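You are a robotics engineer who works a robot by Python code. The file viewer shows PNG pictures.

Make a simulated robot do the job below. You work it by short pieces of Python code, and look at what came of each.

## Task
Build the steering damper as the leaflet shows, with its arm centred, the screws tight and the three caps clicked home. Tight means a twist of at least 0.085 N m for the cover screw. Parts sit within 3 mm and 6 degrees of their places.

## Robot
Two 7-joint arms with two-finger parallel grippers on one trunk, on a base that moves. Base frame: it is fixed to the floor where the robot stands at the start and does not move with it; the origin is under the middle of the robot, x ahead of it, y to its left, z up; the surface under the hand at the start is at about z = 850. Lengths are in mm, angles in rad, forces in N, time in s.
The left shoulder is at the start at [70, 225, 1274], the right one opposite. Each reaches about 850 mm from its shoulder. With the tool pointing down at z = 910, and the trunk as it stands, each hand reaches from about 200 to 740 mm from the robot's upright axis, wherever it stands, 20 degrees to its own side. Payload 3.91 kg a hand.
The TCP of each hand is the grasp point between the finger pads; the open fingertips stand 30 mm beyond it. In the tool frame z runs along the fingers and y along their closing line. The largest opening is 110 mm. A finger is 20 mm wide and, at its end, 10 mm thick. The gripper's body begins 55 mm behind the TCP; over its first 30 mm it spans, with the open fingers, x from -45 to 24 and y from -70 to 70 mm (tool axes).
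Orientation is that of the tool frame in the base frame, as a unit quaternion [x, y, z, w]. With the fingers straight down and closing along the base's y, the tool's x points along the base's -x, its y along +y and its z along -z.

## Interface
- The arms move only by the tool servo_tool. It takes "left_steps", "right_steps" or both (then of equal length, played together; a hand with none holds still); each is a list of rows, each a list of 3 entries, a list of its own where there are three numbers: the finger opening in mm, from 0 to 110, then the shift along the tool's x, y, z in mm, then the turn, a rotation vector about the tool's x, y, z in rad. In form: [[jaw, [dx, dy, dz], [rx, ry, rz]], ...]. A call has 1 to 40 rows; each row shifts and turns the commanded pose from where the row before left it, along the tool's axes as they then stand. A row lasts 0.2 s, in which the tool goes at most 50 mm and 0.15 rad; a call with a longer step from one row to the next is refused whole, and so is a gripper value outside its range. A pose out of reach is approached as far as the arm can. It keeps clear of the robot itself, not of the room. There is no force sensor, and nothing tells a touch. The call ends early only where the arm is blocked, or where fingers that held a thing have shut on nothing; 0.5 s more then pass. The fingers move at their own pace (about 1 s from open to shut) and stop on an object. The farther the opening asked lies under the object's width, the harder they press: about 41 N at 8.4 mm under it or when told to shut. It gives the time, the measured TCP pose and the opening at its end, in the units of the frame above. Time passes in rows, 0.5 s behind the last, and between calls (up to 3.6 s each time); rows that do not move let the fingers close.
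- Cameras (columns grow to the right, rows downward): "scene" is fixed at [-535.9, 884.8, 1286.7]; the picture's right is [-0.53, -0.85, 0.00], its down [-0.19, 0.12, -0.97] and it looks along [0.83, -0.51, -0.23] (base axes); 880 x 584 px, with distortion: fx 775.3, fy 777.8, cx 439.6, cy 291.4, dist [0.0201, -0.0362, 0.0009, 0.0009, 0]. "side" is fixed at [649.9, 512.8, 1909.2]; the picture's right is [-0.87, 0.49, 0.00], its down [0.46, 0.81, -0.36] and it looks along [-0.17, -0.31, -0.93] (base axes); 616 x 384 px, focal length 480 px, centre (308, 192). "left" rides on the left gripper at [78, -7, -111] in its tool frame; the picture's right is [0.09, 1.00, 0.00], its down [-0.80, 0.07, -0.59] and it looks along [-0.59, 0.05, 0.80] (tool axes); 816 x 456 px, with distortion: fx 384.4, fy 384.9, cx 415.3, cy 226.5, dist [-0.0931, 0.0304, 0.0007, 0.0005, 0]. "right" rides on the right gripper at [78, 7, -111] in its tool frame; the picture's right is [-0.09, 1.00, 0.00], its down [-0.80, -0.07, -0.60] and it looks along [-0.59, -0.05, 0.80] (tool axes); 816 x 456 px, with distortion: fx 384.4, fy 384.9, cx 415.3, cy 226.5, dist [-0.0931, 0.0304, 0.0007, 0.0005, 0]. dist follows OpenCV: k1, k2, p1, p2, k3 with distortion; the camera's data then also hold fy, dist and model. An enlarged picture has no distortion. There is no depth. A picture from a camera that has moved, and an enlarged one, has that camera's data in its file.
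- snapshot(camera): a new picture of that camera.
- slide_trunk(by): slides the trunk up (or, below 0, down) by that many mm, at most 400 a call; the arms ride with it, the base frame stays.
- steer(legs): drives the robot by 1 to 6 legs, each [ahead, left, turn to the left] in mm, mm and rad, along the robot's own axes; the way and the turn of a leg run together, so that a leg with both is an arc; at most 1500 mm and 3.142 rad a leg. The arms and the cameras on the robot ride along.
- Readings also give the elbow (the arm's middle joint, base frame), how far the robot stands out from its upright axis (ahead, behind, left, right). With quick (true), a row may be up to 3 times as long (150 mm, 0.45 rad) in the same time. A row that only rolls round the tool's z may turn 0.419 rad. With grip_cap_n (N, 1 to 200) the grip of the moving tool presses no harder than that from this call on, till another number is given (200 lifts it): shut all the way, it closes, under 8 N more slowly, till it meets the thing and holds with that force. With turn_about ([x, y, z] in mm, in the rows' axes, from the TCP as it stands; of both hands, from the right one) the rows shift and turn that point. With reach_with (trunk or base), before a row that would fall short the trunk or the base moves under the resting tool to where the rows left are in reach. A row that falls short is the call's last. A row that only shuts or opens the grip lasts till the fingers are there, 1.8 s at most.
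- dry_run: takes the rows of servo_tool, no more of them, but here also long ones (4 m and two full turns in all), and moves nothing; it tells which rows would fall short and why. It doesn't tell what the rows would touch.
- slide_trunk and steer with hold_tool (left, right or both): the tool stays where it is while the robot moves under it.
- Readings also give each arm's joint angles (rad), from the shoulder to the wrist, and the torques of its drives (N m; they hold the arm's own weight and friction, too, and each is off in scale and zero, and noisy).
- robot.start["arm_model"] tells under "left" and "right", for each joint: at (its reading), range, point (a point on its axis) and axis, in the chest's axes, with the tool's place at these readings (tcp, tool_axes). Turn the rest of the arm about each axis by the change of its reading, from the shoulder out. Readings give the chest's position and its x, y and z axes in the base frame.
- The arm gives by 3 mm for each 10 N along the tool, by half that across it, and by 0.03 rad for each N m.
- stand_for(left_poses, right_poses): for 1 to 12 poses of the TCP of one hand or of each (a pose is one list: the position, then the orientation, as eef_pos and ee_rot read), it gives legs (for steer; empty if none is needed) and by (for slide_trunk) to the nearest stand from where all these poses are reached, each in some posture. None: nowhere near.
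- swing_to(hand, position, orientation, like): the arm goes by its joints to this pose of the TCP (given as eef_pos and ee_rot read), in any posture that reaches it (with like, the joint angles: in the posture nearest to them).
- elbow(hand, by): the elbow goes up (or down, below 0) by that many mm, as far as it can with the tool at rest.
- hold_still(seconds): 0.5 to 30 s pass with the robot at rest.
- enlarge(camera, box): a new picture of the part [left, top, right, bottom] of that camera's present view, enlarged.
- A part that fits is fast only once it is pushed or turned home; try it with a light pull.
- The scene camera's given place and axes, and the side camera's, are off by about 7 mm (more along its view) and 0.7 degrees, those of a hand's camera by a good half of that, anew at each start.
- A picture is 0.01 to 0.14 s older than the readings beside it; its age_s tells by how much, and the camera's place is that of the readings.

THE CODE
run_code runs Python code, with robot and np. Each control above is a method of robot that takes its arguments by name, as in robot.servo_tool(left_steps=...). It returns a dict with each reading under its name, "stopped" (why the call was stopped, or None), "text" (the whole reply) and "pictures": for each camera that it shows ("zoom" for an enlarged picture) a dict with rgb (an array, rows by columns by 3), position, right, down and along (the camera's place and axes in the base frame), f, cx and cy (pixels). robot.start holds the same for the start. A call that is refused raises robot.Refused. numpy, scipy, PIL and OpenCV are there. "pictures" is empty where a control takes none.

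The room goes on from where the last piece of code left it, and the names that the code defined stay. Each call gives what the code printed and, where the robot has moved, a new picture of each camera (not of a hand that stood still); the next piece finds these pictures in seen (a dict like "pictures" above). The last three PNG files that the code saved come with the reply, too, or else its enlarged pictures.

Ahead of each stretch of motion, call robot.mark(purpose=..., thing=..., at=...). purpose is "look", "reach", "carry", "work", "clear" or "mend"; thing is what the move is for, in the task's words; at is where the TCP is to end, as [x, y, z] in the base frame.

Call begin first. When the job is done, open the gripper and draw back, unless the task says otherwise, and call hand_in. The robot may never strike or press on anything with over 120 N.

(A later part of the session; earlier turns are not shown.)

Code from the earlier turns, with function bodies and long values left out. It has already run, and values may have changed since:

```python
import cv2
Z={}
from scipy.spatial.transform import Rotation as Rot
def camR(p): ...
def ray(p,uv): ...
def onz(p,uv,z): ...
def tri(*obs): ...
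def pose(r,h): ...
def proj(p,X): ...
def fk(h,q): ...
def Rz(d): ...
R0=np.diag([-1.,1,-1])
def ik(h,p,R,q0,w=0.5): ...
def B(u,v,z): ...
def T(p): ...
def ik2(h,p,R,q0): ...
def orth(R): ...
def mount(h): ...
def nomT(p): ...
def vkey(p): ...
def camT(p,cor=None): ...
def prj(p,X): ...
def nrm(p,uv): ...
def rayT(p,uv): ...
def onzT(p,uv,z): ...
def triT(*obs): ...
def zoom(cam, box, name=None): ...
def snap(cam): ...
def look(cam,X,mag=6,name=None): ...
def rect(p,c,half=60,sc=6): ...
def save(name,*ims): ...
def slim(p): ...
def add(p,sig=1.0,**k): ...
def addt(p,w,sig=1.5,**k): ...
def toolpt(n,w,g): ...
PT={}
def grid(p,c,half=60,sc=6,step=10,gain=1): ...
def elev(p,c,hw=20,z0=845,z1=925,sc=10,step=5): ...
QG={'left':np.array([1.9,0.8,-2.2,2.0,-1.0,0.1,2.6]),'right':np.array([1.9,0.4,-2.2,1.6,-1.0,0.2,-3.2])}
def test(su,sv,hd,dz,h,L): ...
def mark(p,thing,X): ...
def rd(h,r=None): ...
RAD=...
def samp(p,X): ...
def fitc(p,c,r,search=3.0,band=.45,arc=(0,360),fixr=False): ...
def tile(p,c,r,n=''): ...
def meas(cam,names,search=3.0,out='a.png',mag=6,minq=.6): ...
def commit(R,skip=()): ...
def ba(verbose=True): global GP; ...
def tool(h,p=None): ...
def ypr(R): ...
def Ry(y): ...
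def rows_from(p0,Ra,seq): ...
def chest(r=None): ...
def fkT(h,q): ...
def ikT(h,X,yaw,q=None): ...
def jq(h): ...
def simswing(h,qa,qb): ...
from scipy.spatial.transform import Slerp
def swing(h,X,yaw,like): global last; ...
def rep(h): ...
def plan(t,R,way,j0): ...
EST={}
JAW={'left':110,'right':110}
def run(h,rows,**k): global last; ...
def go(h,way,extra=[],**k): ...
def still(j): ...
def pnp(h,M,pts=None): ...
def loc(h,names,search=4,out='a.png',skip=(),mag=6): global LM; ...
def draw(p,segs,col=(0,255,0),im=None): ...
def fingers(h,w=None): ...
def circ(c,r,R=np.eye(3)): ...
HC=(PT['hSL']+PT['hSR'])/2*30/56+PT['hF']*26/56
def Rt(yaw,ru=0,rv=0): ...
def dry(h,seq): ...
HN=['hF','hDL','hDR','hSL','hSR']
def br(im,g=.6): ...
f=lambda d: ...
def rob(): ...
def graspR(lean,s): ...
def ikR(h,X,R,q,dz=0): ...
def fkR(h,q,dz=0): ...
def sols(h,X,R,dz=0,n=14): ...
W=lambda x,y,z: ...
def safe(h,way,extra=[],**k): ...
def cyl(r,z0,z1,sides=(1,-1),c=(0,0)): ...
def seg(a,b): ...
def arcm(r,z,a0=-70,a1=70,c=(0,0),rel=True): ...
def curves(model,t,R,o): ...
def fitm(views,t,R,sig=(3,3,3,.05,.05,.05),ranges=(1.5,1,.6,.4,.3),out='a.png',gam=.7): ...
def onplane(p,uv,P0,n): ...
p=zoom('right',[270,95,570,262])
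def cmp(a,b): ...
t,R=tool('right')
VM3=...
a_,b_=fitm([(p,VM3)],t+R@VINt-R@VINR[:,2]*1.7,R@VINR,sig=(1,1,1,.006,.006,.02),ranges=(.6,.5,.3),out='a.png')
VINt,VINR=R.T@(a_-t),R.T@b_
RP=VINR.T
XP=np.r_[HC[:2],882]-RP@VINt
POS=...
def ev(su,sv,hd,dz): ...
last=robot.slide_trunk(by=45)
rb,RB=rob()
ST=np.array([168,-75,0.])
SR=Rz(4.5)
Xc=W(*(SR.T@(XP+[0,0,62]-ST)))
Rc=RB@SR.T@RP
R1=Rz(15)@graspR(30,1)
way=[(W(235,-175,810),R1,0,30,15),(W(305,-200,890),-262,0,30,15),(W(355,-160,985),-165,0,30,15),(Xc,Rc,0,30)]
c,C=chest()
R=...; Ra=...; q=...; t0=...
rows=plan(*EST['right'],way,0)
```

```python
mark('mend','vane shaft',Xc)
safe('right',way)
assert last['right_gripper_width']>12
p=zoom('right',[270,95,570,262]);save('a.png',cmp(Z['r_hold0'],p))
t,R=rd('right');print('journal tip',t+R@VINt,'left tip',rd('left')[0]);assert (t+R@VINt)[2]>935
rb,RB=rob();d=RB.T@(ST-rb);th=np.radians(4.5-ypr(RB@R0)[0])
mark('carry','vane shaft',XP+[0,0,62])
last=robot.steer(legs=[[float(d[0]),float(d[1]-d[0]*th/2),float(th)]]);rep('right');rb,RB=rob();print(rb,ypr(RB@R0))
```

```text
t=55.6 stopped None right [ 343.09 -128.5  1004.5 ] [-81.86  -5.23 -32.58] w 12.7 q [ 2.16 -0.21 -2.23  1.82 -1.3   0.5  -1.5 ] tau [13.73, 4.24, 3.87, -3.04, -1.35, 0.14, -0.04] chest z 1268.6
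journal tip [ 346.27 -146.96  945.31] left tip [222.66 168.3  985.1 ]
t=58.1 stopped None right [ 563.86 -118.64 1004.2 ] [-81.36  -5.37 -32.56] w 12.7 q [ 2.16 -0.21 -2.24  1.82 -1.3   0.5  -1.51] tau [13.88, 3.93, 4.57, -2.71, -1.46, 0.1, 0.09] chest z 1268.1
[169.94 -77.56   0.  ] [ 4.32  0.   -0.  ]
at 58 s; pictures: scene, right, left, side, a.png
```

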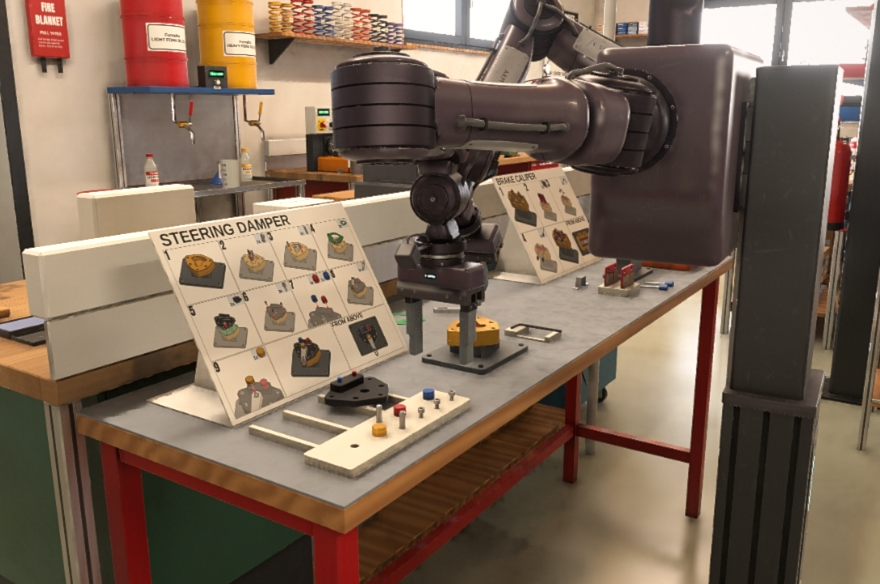

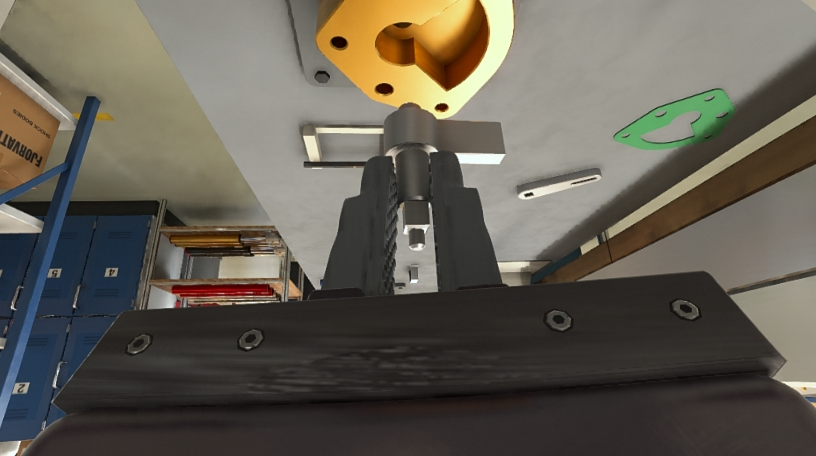

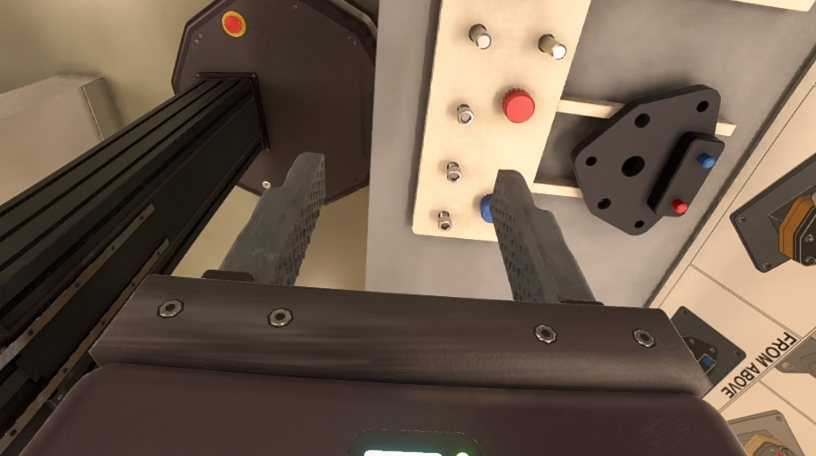

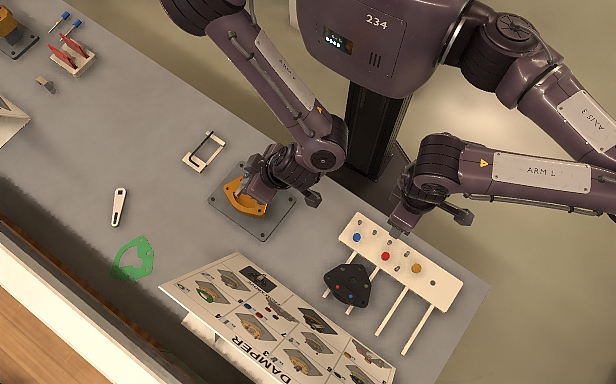

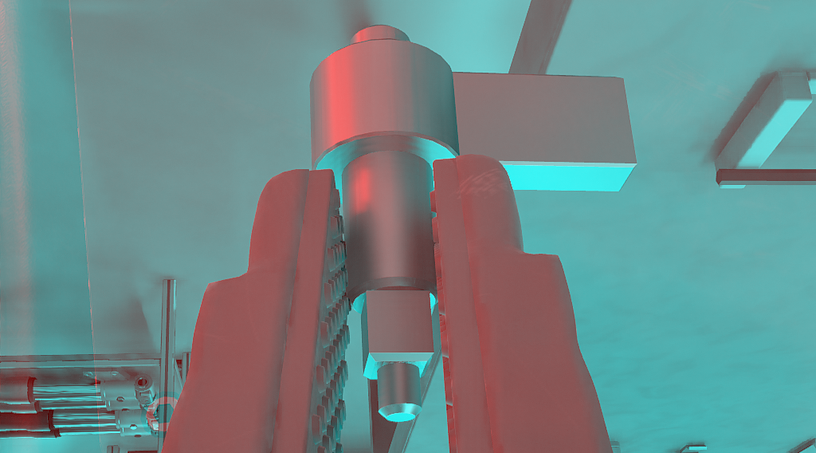

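```python
RAD.update(gSR=3.9,gSL=3.9,gF=3.9,gDR=4.9,gDL=4.9,red=8.0,blue=8.0,gold=9.0)
EST.clear()
loc('left',['d1','d2','red','cF','cDR','cDL','cC','cB','cR'],mag=4,out=None);commit(LM)
loc('right',['hF','hDR','hSR','gSR','gDR'],mag=5,out='a.png',search=5);commit(LM)
def go2(wl,wr,nstill=0,**k):
    global last
    rl=plan(*EST['left'],wl,0);rr=plan(*EST['right'],wr,0);n=max(len(rl),len(rr))+nstill
    rl+=still(rl[-1][0])*(n-len(rl));rr+=still(rr[-1][0])*(n-len(rr))
    tx=robot.dry_run(left_steps=rl[:40],right_steps=rr[:40])['text'];assert tx.startswith('every'),tx
    for i in range(0,n,40):
        last=robot.servo_tool(left_steps=rl[i:i+40],right_steps=rr[i:i+40],**k);assert not last['stopped'] and 'out of reach' not in last['text'],last['text']
    for h,w in(('left',wl[-1]),('right',wr[-1])):
        EST[h]=(np.array(w[0],float),w[1] if isinstance(w[1],np.ndarray) else Ry(w[1]));JAW[h]=w[2];rep(h)
mark('carry','vane shaft',XP+[0,0,32])
go2([([*PT['d2'][:2],945],-90,24,35),([*PT['d2'][:2],925],-90,24,20)],[(XP+[0,0,32],RP,0,10)],3)
loc('right',['hF','hDR','hSR','hDL','hSL','gSR','gDR'],mag=5,out='a.png',search=5)
t,R=EST['right'];tv,Rv=t+R@VINt,R@VINR;print(tv-HC,Rv)
VS_=[cyl(5,1.5,4),arcm(5,1,-60,60),cyl(11.5,10,24,(1,)),arcm(11.5,8.4,-20,80),seg((13,4,8.4),(37,4,8.4)),seg((22,-4,24.8),(37,-4,24.8)),seg((38.3,4,9),(38.3,4,24))]
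ps=look('scene',tv+[10,0,15],10);pr=zoom('right',[270,45,570,262]);pd=look('side',tv+[10,0,15],7)
save('b.png',draw(ps,curves(VS_,tv,Rv,camT(ps)[0])));save('c.png',draw(pr,curves(VM3,tv,Rv,camT(pr)[0])+[circ(HC,13.3)]),draw(pd,curves(VS_,tv,Rv,camT(pd)[0])+[circ(HC,13.3)]))
```

```text
d1 d=[-0.97 -1.44] r=3.02 q=0.99 | d2 d=[-0.89 -1.56] r=3.03 q=1.00 | red d=[-1.   -1.54] r=7.99 q=0.71 | cF d=[-0.98 -1.73] r=3.72 q=0.70 | cDR d=[-1.06 -1.83] r=4.92 q=0.78 | cDL d=[-0.91 -1.72] r=4.95 q=0.90 | cC d=[-0.89 -1.86] r=7.89 q=0.73 | cB d=[-0.95 -1.88] r=2.54 q=0.77 | cR d=[-1.13 -1.86] r=2.55 q=0.79 | 
pnp res mm 0.04 max 0.1
TOOL left [440.04 178.05 986.04] [-89.08   0.21  -0.01] tip [439.93 178.04 956.04]
hF d=[ 0.57 -0.74] r=4.26 q=0.77 | hDR d=[ 0.63 -0.79] r=5.27 q=0.86 | hSR d=[ 0.73 -0.85] r=4.25 q=0.90 | gSR d=[0.66 0.31] r=3.83 q=0.76 | gDR d=[0.5  0.38] r=4.83 q=0.82 | 
pnp res mm 0.046 max 0.11
TOOL right [ 563.11 -117.3  1004.3 ] [-81.29  -5.47 -32.63] tip [ 565.96 -133.41  979.15]
t=60.4 stopped None left [510.95 218.15 922.3 ] [-90.15  -0.12  -0.19] w 24.1 q [ 1.72  1.15 -2.05  2.16 -1.24 -0.15  0.89] tau [7.6, -1.01, 4.91, 1.69, -0.08, -0.02, -0.02] chest z 1271.6
t=60.4 stopped None right [ 562.09 -120.79  973.9 ] [-80.84  -5.79 -32.51] w 12.5 q [ 2.08 -0.24 -2.29  1.8  -1.26  0.44 -1.48] tau [13.93, 4.21, 4.32, -2.38, -1.32, -0.03, 0.08] chest z 1271.6
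hF d=[-0.01 -1.5 ] r=4.28 q=0.83 | hDR d=[-0.02 -1.67] r=5.23 q=0.46 | hSR d=[-4.68  3.39] r=4.42 q=0.30 | hDL d=[ 0.04 -1.35] r=5.26 q=0.72 | hSL d=[ 0.18 -1.24] r=4.28 q=0.81 | gSR d=[ 0.04 -0.89] r=3.82 q=0.74 | gDR d=[-0.   -0.88] r=4.80 q=0.67 | 
pnp res mm 0.009 max 0.02
off from expected [-0.8  -1.93  0.51] [ 0.04 -0.07  0.21]
TOOL right [ 561.04 -119.16  973.65] [-80.83  -5.75 -32.61] tip [ 564.04 -135.24  948.51]
[-0.67 -1.88  6.5 ] [[ 1. -0. -0.]
 [ 0.  1. -0.]
 [ 0.  0.  1.]]
at 60 s; pictures: scene, right, left, side, a.png, b.png, c.png
```

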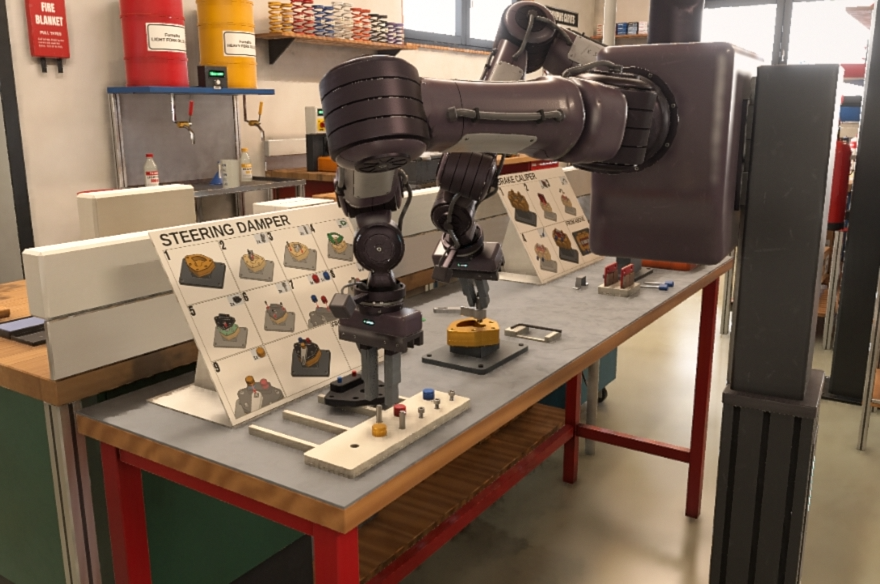

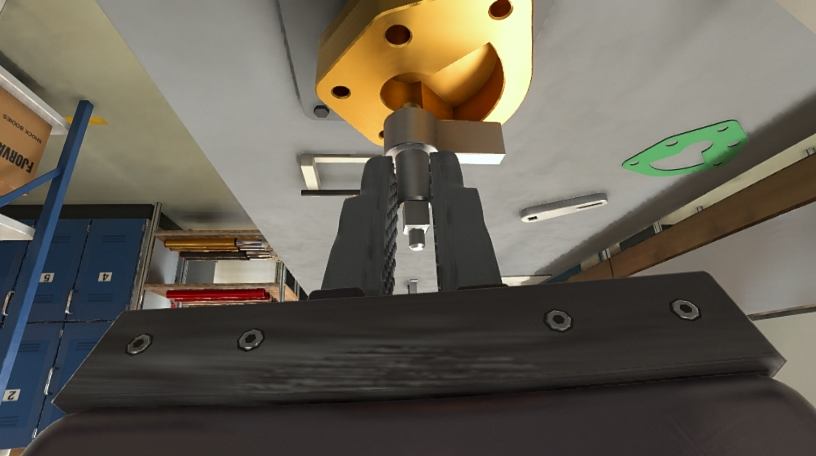

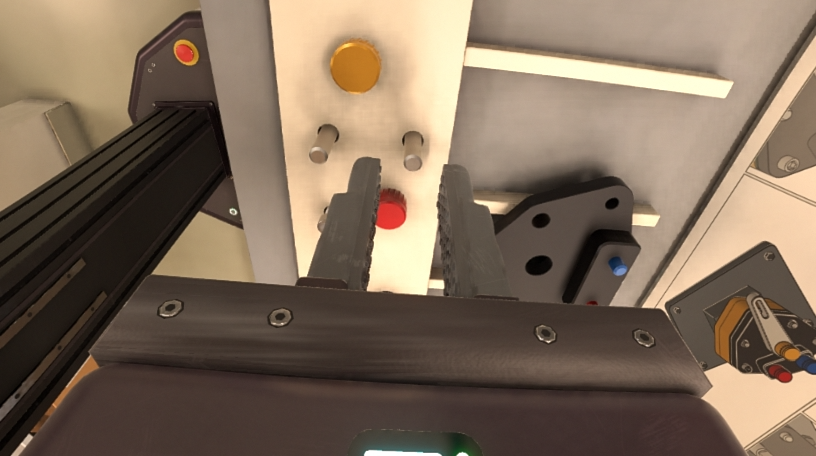

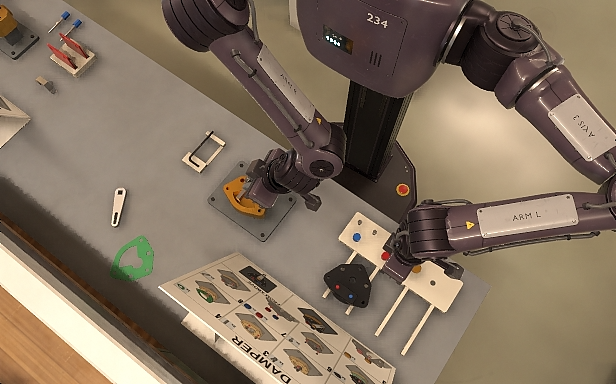

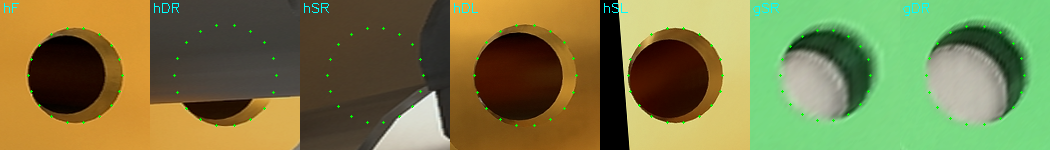

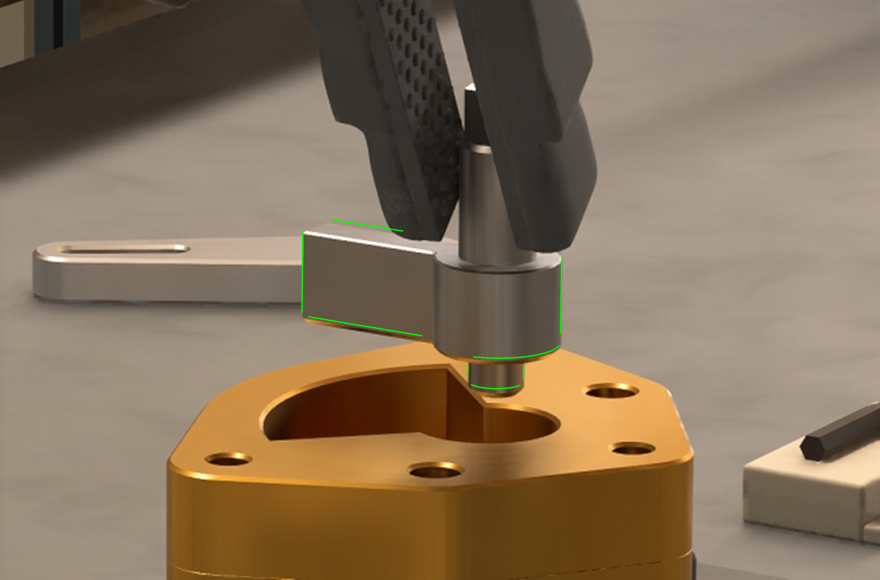

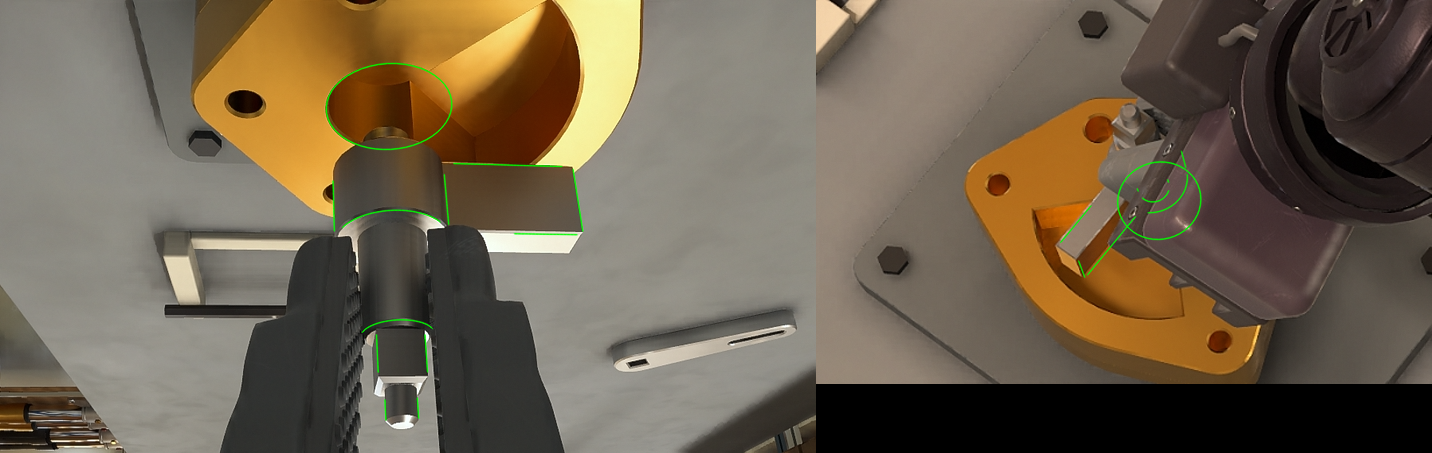

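```python
commit(LM,skip=('gSR','gDR'))
VS_=[cyl(5,1.5,4),cyl(11.5,10,24,(1,)),cyl(7,27,32,(-1,)),cyl(7,40,44,(-1,)),seg((13,4,8.0),(37,4,8.0)),seg((14,4,24.6),(37,4,24.6)),seg((38.3,4,9),(38.3,4,24))]
VD=[arcm(2.04,63.8,0,350),seg((22,-4,24.8),(37,-4,24.8)),seg((38.3,-3,24.8),(38.3,3,24.8))]
VM3=[cyl(11.5,10,22),cyl(3,58,62),arcm(11.5,24.6,-55,55),arcm(7,45.2),seg((13,4,8.0),(36,4,8.0)),seg((24,4,24.6),(37,4,24.6)),seg((38.3,4,9),(38.3,4,24))]
tv,Rv=fitm([(ps,VS_),(pr,VM3),(pd,VD)],tv-[0,0,.3],Rv,sig=(1,1,1,.02,.02,.02),ranges=(.7,.5,.3),out='b.png')
VINt,VINR=R.T@(tv-t),R.T@Rv;RP=VINR.T;XP=np.r_[HC[:2],882]-RP@VINt;print(tv-HC)
safe('right',[(XP+[0,0,21],RP,0,5)],extra=still(0)*2)
loc('right',['hF','hDL','hSL','gSR','gDR'],mag=5,out='a.png',search=4)
t,R=EST['right'];tv,Rv=t+R@VINt,R@VINR;print(tv-HC,np.degrees(Rot.from_matrix(Rv).as_rotvec()))
loc('left',['d1','d2','gold','cDL','cSL','cC','cB'],mag=4,out='c.png');commit(LM)
```

```text
fit: d [ 0.62 -2.3  -0.98] [-0.41 -0.34  1.94] inl 0.57 med 0.113
[-0.05 -4.18  5.21]
t=61.4 stopped None right [ 562.77 -117.91  962.3 ] [-82.37  -4.27 -32.32] w 12.5 q [ 2.05 -0.25 -2.3   1.76 -1.26  0.45 -1.47] tau [13.36, 3.3, 3.97, -2.82, -1.31, 0.07, 0.02] chest z 1271.6
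hF d=[1.15 0.98] r=4.24 q=0.86 | hDL d=[0.97 0.87] r=5.23 q=0.74 | hSL d=[0.82 0.85] r=4.24 q=1.00 | gSR d=[-0.37  2.48] r=3.78 q=0.71 | gDR d=[-0.51  2.31] r=4.78 q=0.73 | 
pnp res mm 0.014 max 0.02
off from expected [ 0.28 -0.63 -0.45] [-0.04  0.08  0.07]
TOOL right [ 562.57 -115.87  963.15] [-82.34  -4.23 -32.41] tip [ 564.78 -131.9   937.89]
[ 0.23 -0.67 -5.44] [-0.04  0.08  0.07]
d1 d=[-1.18 -0.31] r=2.97 q=0.86 | d2 d=[-1.42 -0.59] r=3.18 q=0.53 | gold d=[-1.38 -0.9 ] r=9.19 q=0.50 | cDL d=[-2.01 -0.07] r=4.90 q=0.91 | cSL d=[-2.39 -0.22] r=3.70 q=0.82 | cC d=[-2.05  0.11] r=7.83 q=0.87 | cB d=[-2.54  0.12] r=2.51 q=0.84 | 
pnp res mm 0.037 max 0.06
off from expected [-1.04 -4.7  -2.17] [-0.13 -0.25 -0.03]
TOOL left [510.58 219.27 922.83] [-90.03  -0.25  -0.13] tip [510.71 219.2  892.83]
at 61 s; pictures: scene, right, side, a.png, c.png
```

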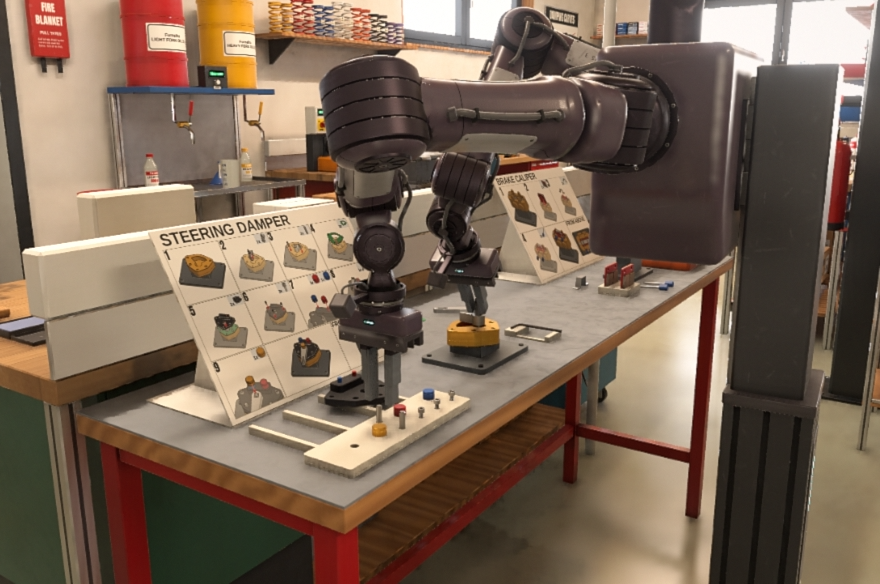

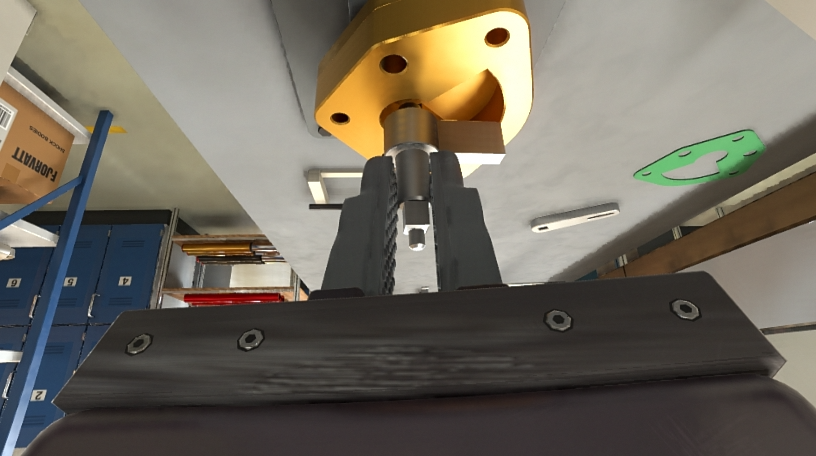

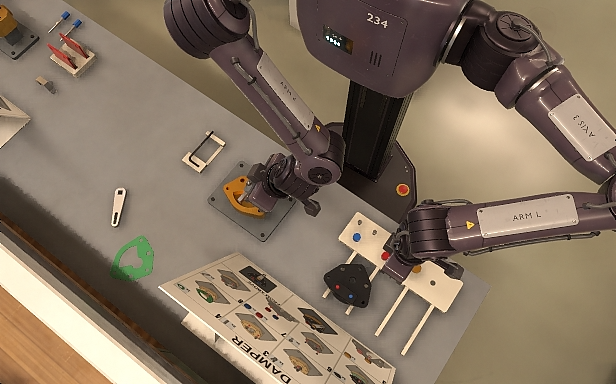

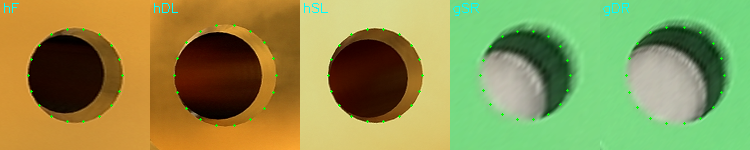

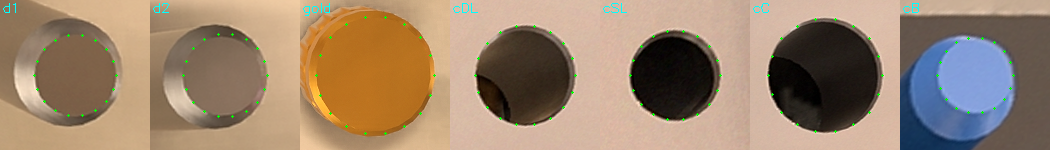

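```python
ps=look('scene',tv+[8,0,22],16);pr=look('right',tv+[10,0,30],2.8);pd=look('side',tv+[10,0,35],10)
VF=[arcm(2.04,63.8,0,350),arcm(11.5,8.3,-90,90),cyl(11.5,8,25),cyl(7,26,45),cyl(3,57,63),seg((11,-4,24.8),(38.3,-4,24.8)),seg((11,4,24.8),(38.3,4,24.8)),seg((38.3,-4,24.8),(38.3,4,24.8)),seg((38.3,4,8),(38.3,4,24.8))]
for n,p in zip('abc',(ps,pr,pd)):
    p=dict(p);p['rgb']=cv2.resize(br(p['rgb'],.75),None,fx=1.6,fy=1.6,interpolation=cv2.INTER_CUBIC)
    for k in('f','cx','cy'):p[k]*=1.6
    save(n+'.png',draw(p,curves(VF,tv,Rv,camT(p)[0])+[circ(HC,13.3)]+[circ(PT[h],RAD[h]) for h in HN]))
```

```text
at 61 s; pictures: a.png, b.png, c.png
```

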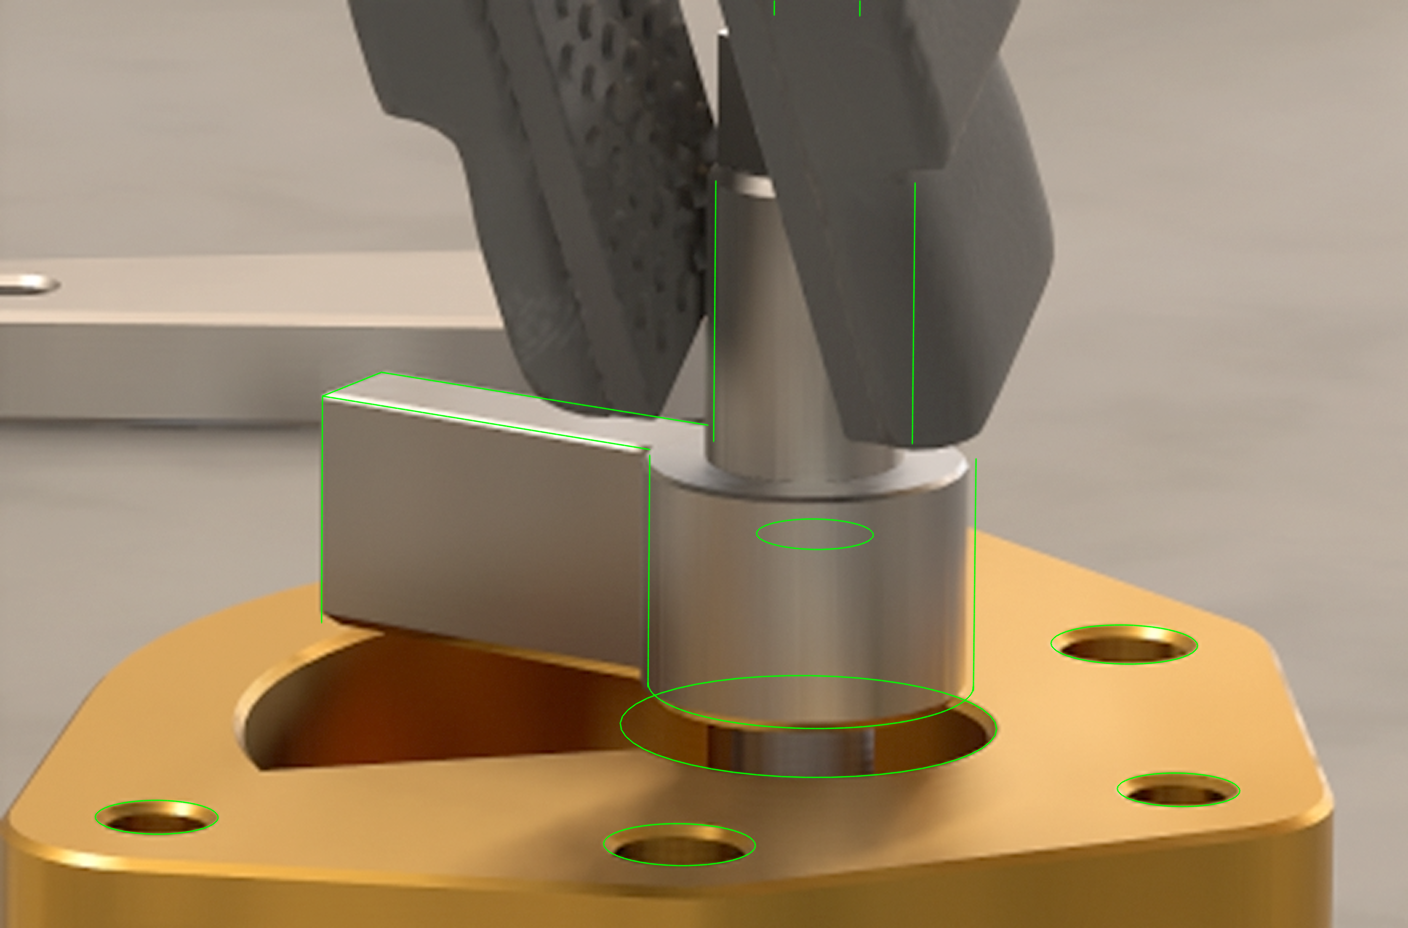

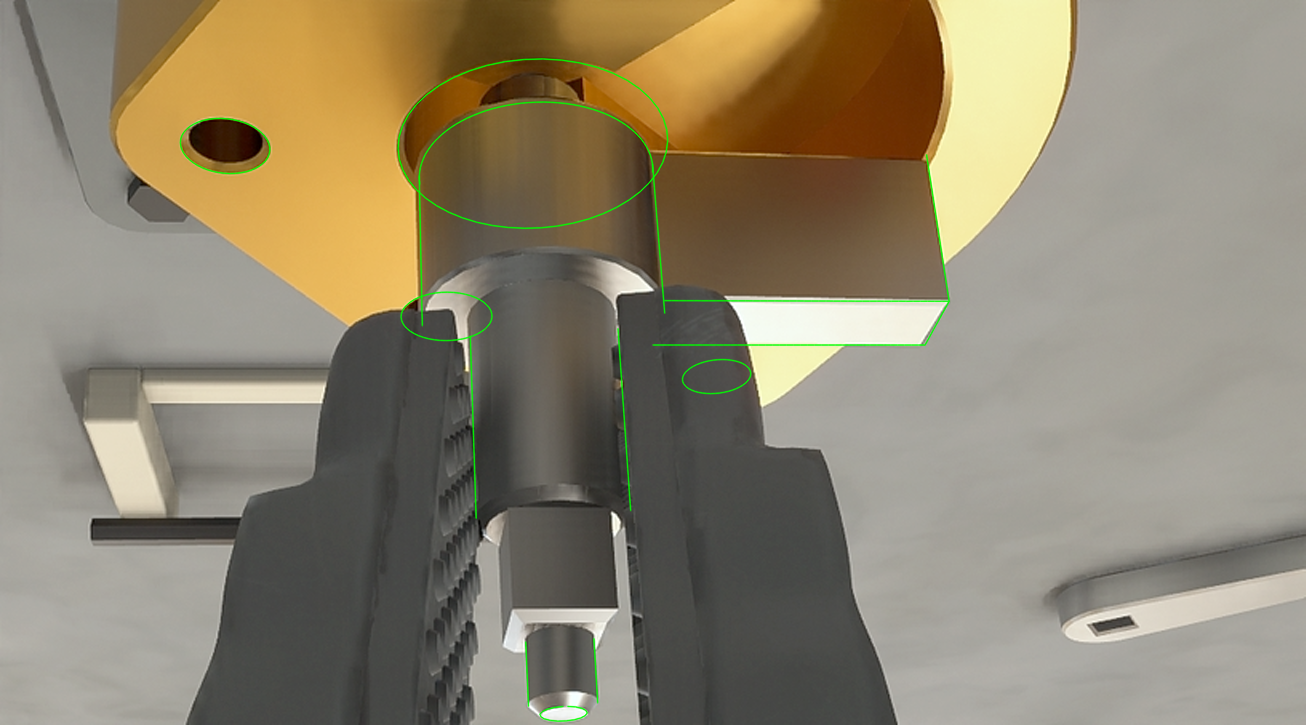

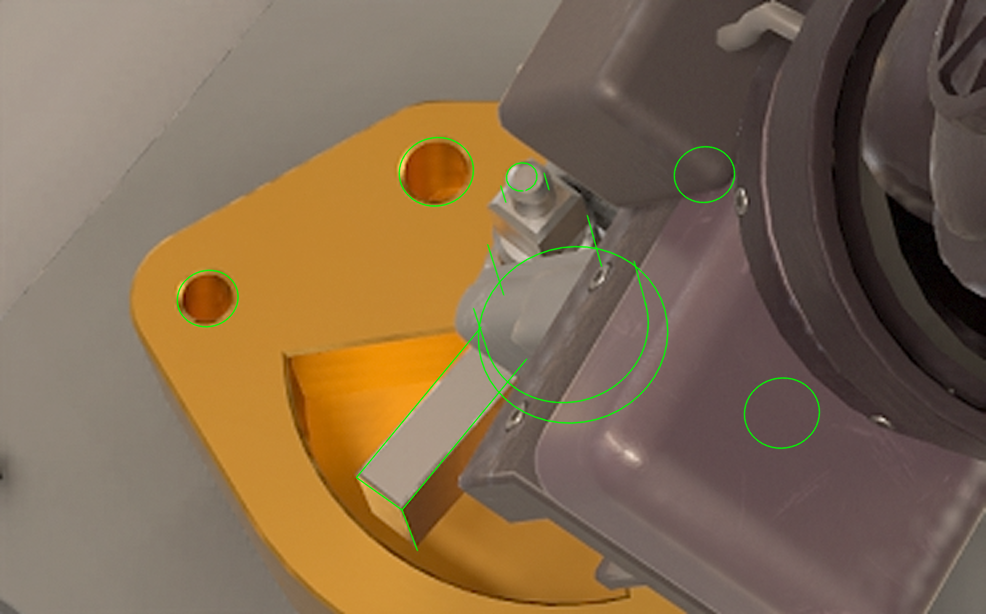

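```python
t,R=EST['right'];X=t+[0,-.5,-20.2]
mark('carry','vane shaft',X)
safe('right',[(t+[0,-.5,-2],R,0,3),(X,R,0,3.5)],extra=still(0)*2)
loc('right',['hF','hDL','hSL','gSR','gDR'],mag=5,out=None,search=4)
def big(p,k=1.5,g=.75):
    p=dict(p);p['rgb']=cv2.resize(br(p['rgb'],g),None,fx=k,fy=k,interpolation=cv2.INTER_CUBIC)
    for a in('f','cx','cy'):p[a]*=k
    return p
tv=np.r_[HC[:2],882.7];ps=big(look('scene',tv+[8,0,30],13),1);pd=big(look('side',tv+[10,0,35],10),1)
save('a.png',*[draw(p,curves(VF,tv,np.eye(3),camT(p)[0])) for p in(ps,pd)])
```

```text
t=63.3 stopped None right [ 562.21 -117.21  943.  ] [-82.75  -4.27 -32.65] w 12.5 q [ 2.   -0.28 -2.33  1.72 -1.25  0.42 -1.45] tau [12.41, 3.13, 5.65, -1.97, -0.31, 0.56, 0.03] chest z 1270.4
hF d=[0.4  0.37] r=4.25 q=0.90 | hDL d=[0.28 0.31] r=5.25 q=0.81 | hSL d=[0.08 0.24] r=4.23 q=0.90 | gSR d=[-1.4   1.37] r=3.79 q=0.54 | gDR d=[-1.54  1.19] r=4.77 q=0.61 | 
pnp res mm 0.013 max 0.02
off from expected [-0.54  0.27  0.56] [-0.23 -0.31 -0.34]
TOOL right [ 562.03 -116.09  943.5 ] [-82.79  -4.31 -32.67] tip [ 564.29 -132.24  918.32]
at 63 s; pictures: scene, right, side, a.png
```

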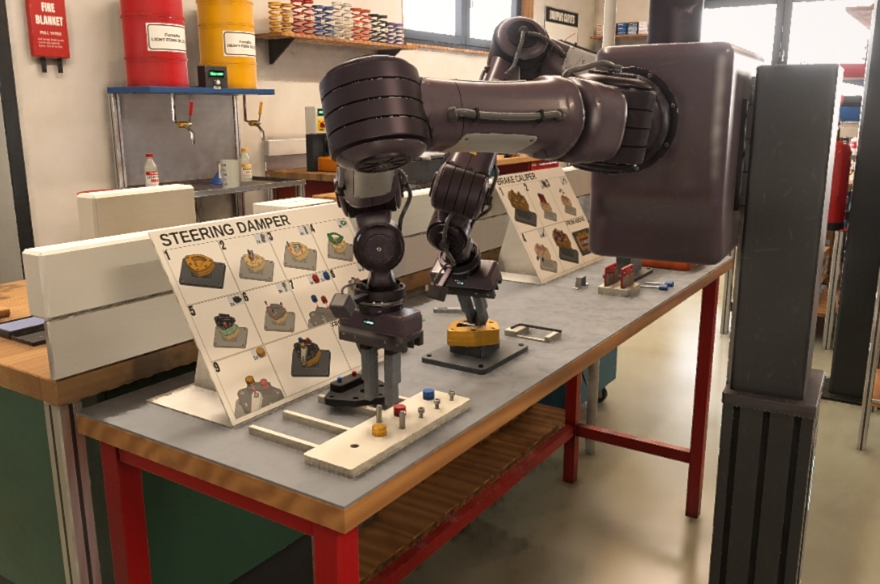

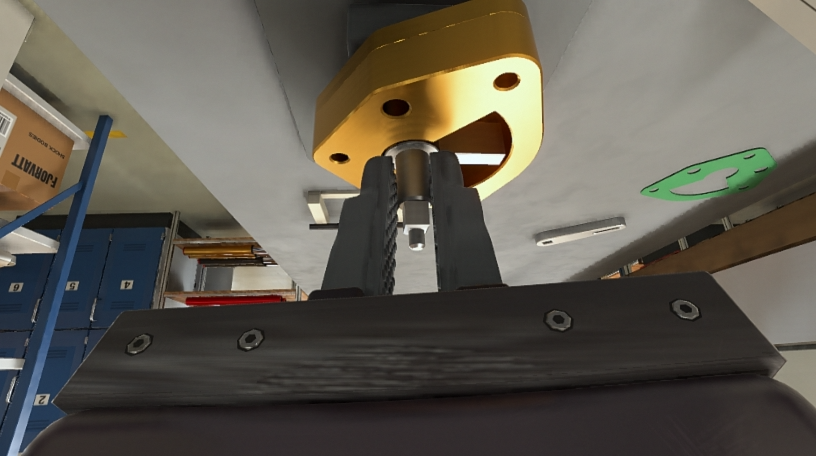

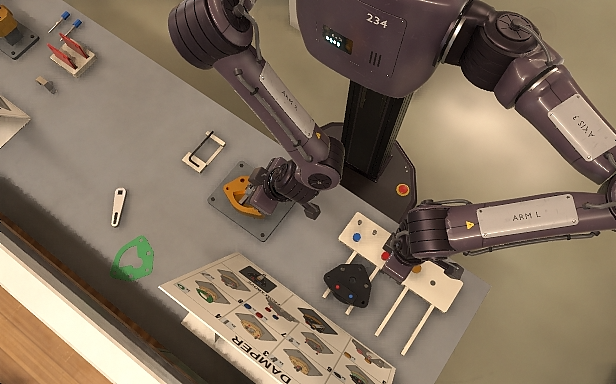

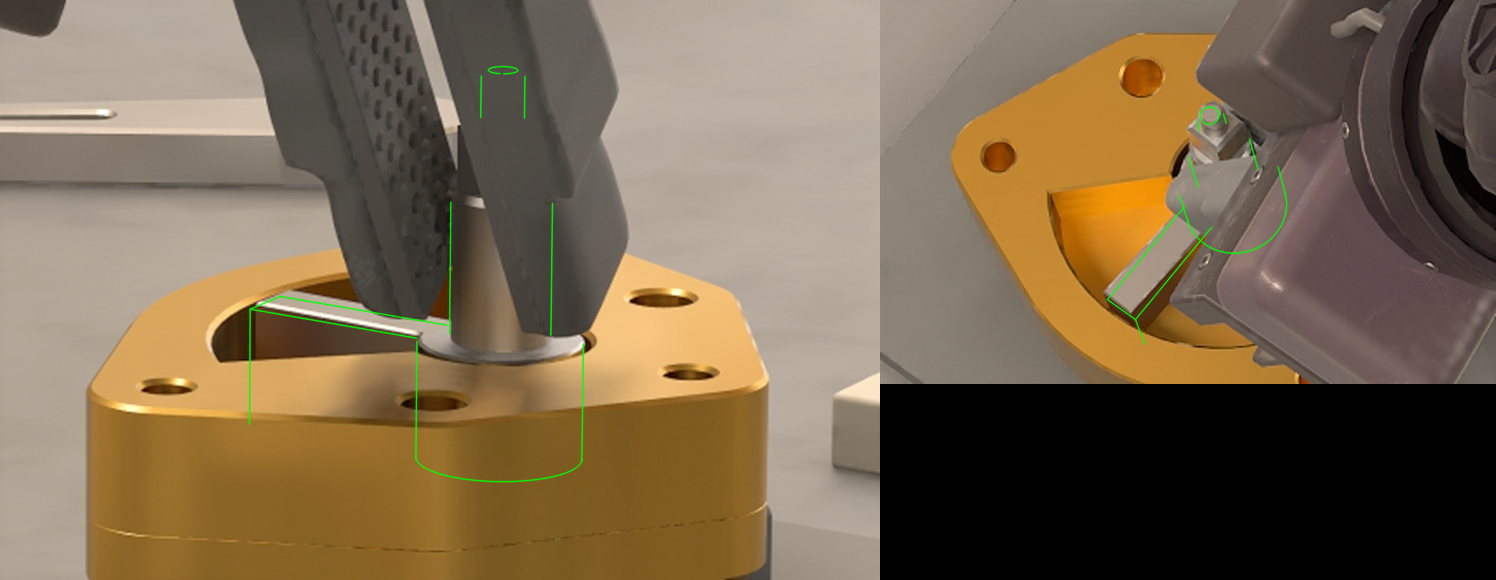

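```python
pa=zoom('right',[560,100,816,300]);pb=zoom('scene',[10,230,230,400]);save('a.png',br(pa['rgb']),pb['rgb'])
for X,y in [([835,-258,880],-177),([565,-136,945],-90),([750,-385,882],-146),([548,-136,962],0),([548,-136,1000],0)]: print(ikT('right',X,y))
```

```text
(array([ 1.48,  0.15, -2.22,  0.49, -1.13,  0.52, -1.05]), np.float64(0.0406222603725581), np.float64(0.33529381794979374))
(array([ 1.91,  0.42, -2.17,  2.02, -1.04,  0.09, -1.54]), np.float64(0.0002685381034307259), np.float64(0.39985563806655966))
(array([ 1.64,  0.74, -2.17,  1.21, -1.06,  0.23, -1.57]), np.float64(0.0007650725811757917), np.float64(0.39809695153206937))
(array([ 2.13,  0.31, -2.34,  2.12, -0.82,  0.18, -2.97]), np.float64(0.09940857402199872), np.float64(0.03658977647543882))
(array([ 2.25,  0.33, -2.31,  2.16, -0.84,  0.28, -2.94]), np.float64(0.09090570414647027), np.float64(0.057490632734713554))
at 63 s; pictures: a.png
```

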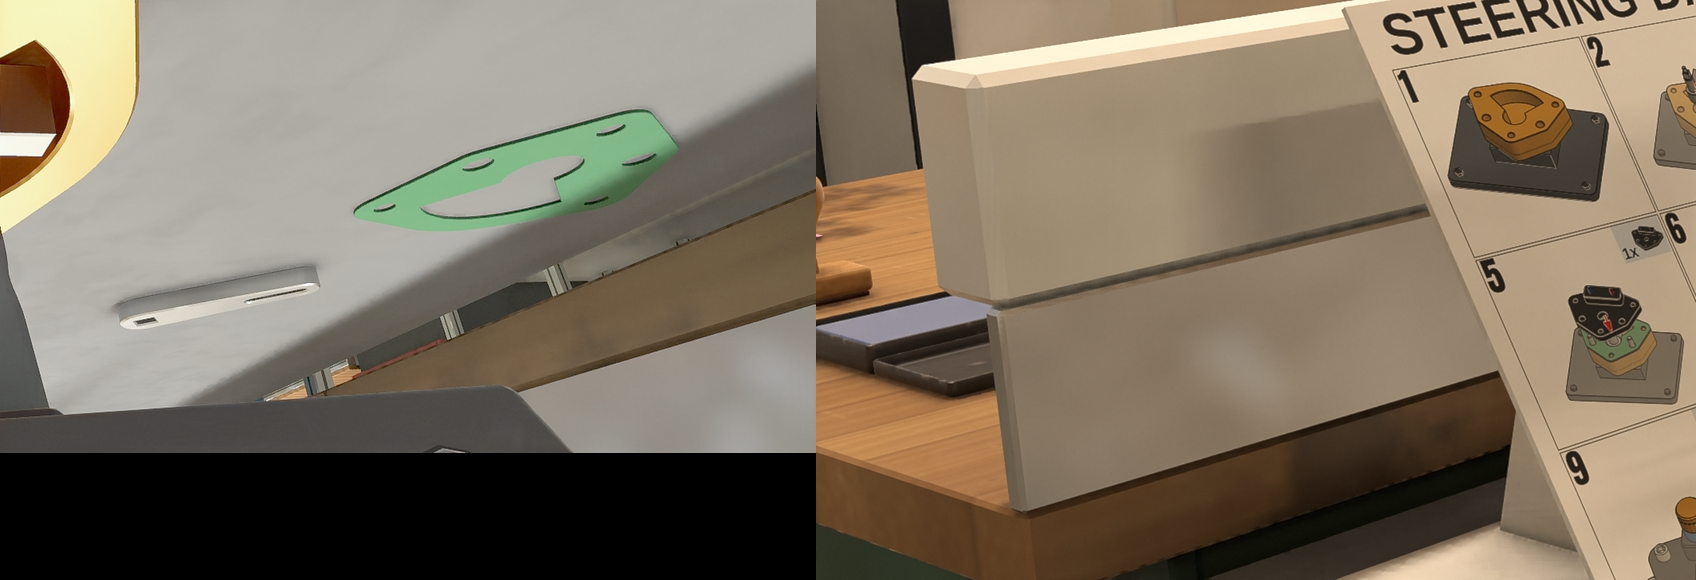

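```python
t,R=EST['right']
mark('clear','vane shaft',[620,-400,1040])
run('right',still(34))
safe('right',[(t+[0,8,48],R,34,20,15),([590,-230,1030],-130,40,40,20),([620,-400,1040],-200,40,40)])
mark('reach','dowel',[*PT['d2'][:2],905.5])
safe('left',[([*PT['d2'][:2],915],-90,24,10),([*PT['d2'][:2],905.5],-90,24,6)],extra=still(24))
loc('left',['d1','gold','cDL','cSL','cC','cB'],mag=4,out='c.png')
tv=np.r_[HC[:2],882.7];ps=big(look('scene',tv+[8,0,35],11),1);pd=big(look('side',tv+[10,0,35],10),1)
save('a.png',*[draw(p,curves(VF,tv,np.eye(3),camT(p)[0])) for p in(ps,pd)])
```

```text
t=64.5 stopped None right [ 559.97 -117.05  942.9 ] [-82.59  -3.96 -32.17] w 33.6 q [ 2.   -0.27 -2.33  1.73 -1.24  0.42 -1.45] tau [13.04, 3.1, 4.07, -2.86, -1.06, 0.07, -0.02] chest z 1271.4
t=68.9 stopped None right [ 621.16 -404.2  1035.2 ] [160.03  -0.01   0.62] w 39.6 q [ 2.33  1.2  -2.37  1.94 -1.4   0.21 -0.49] tau [10.87, -7.23, 8.54, -1.3, 0.05, -0.1, 0.06] chest z 1267.7
t=70.6 stopped None left [512.37 226.2  908.6 ] [-90.15   0.18   0.29] w 24.1 q [ 1.71  1.15 -2.1   2.13 -1.2  -0.16  0.85] tau [8.51, -0.52, 4.62, 1.64, -0.08, -0.01, -0.04] chest z 1269.3
d1 d=[-1.87  0.38] r=2.98 q=0.87 | gold d=[-1.78  0.32] r=8.91 q=0.86 | cDL d=[-2.25  0.5 ] r=4.90 q=0.86 | cSL d=[-2.49  0.41] r=3.70 q=0.74 | cC d=[-2.28  0.59] r=7.86 q=0.66 | cB d=[-2.57  0.59] r=2.50 q=0.71 | 
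pnp res mm 0.036 max 0.07
off from expected [-0.09  2.38  3.04] [0.35 0.06 0.01]
TOOL left [511.52 226.36 908.54] [-89.99   0.06   0.35] tip [511.49 226.54 878.54]
at 71 s; pictures: scene, right, left, side, c.png, a.png
```

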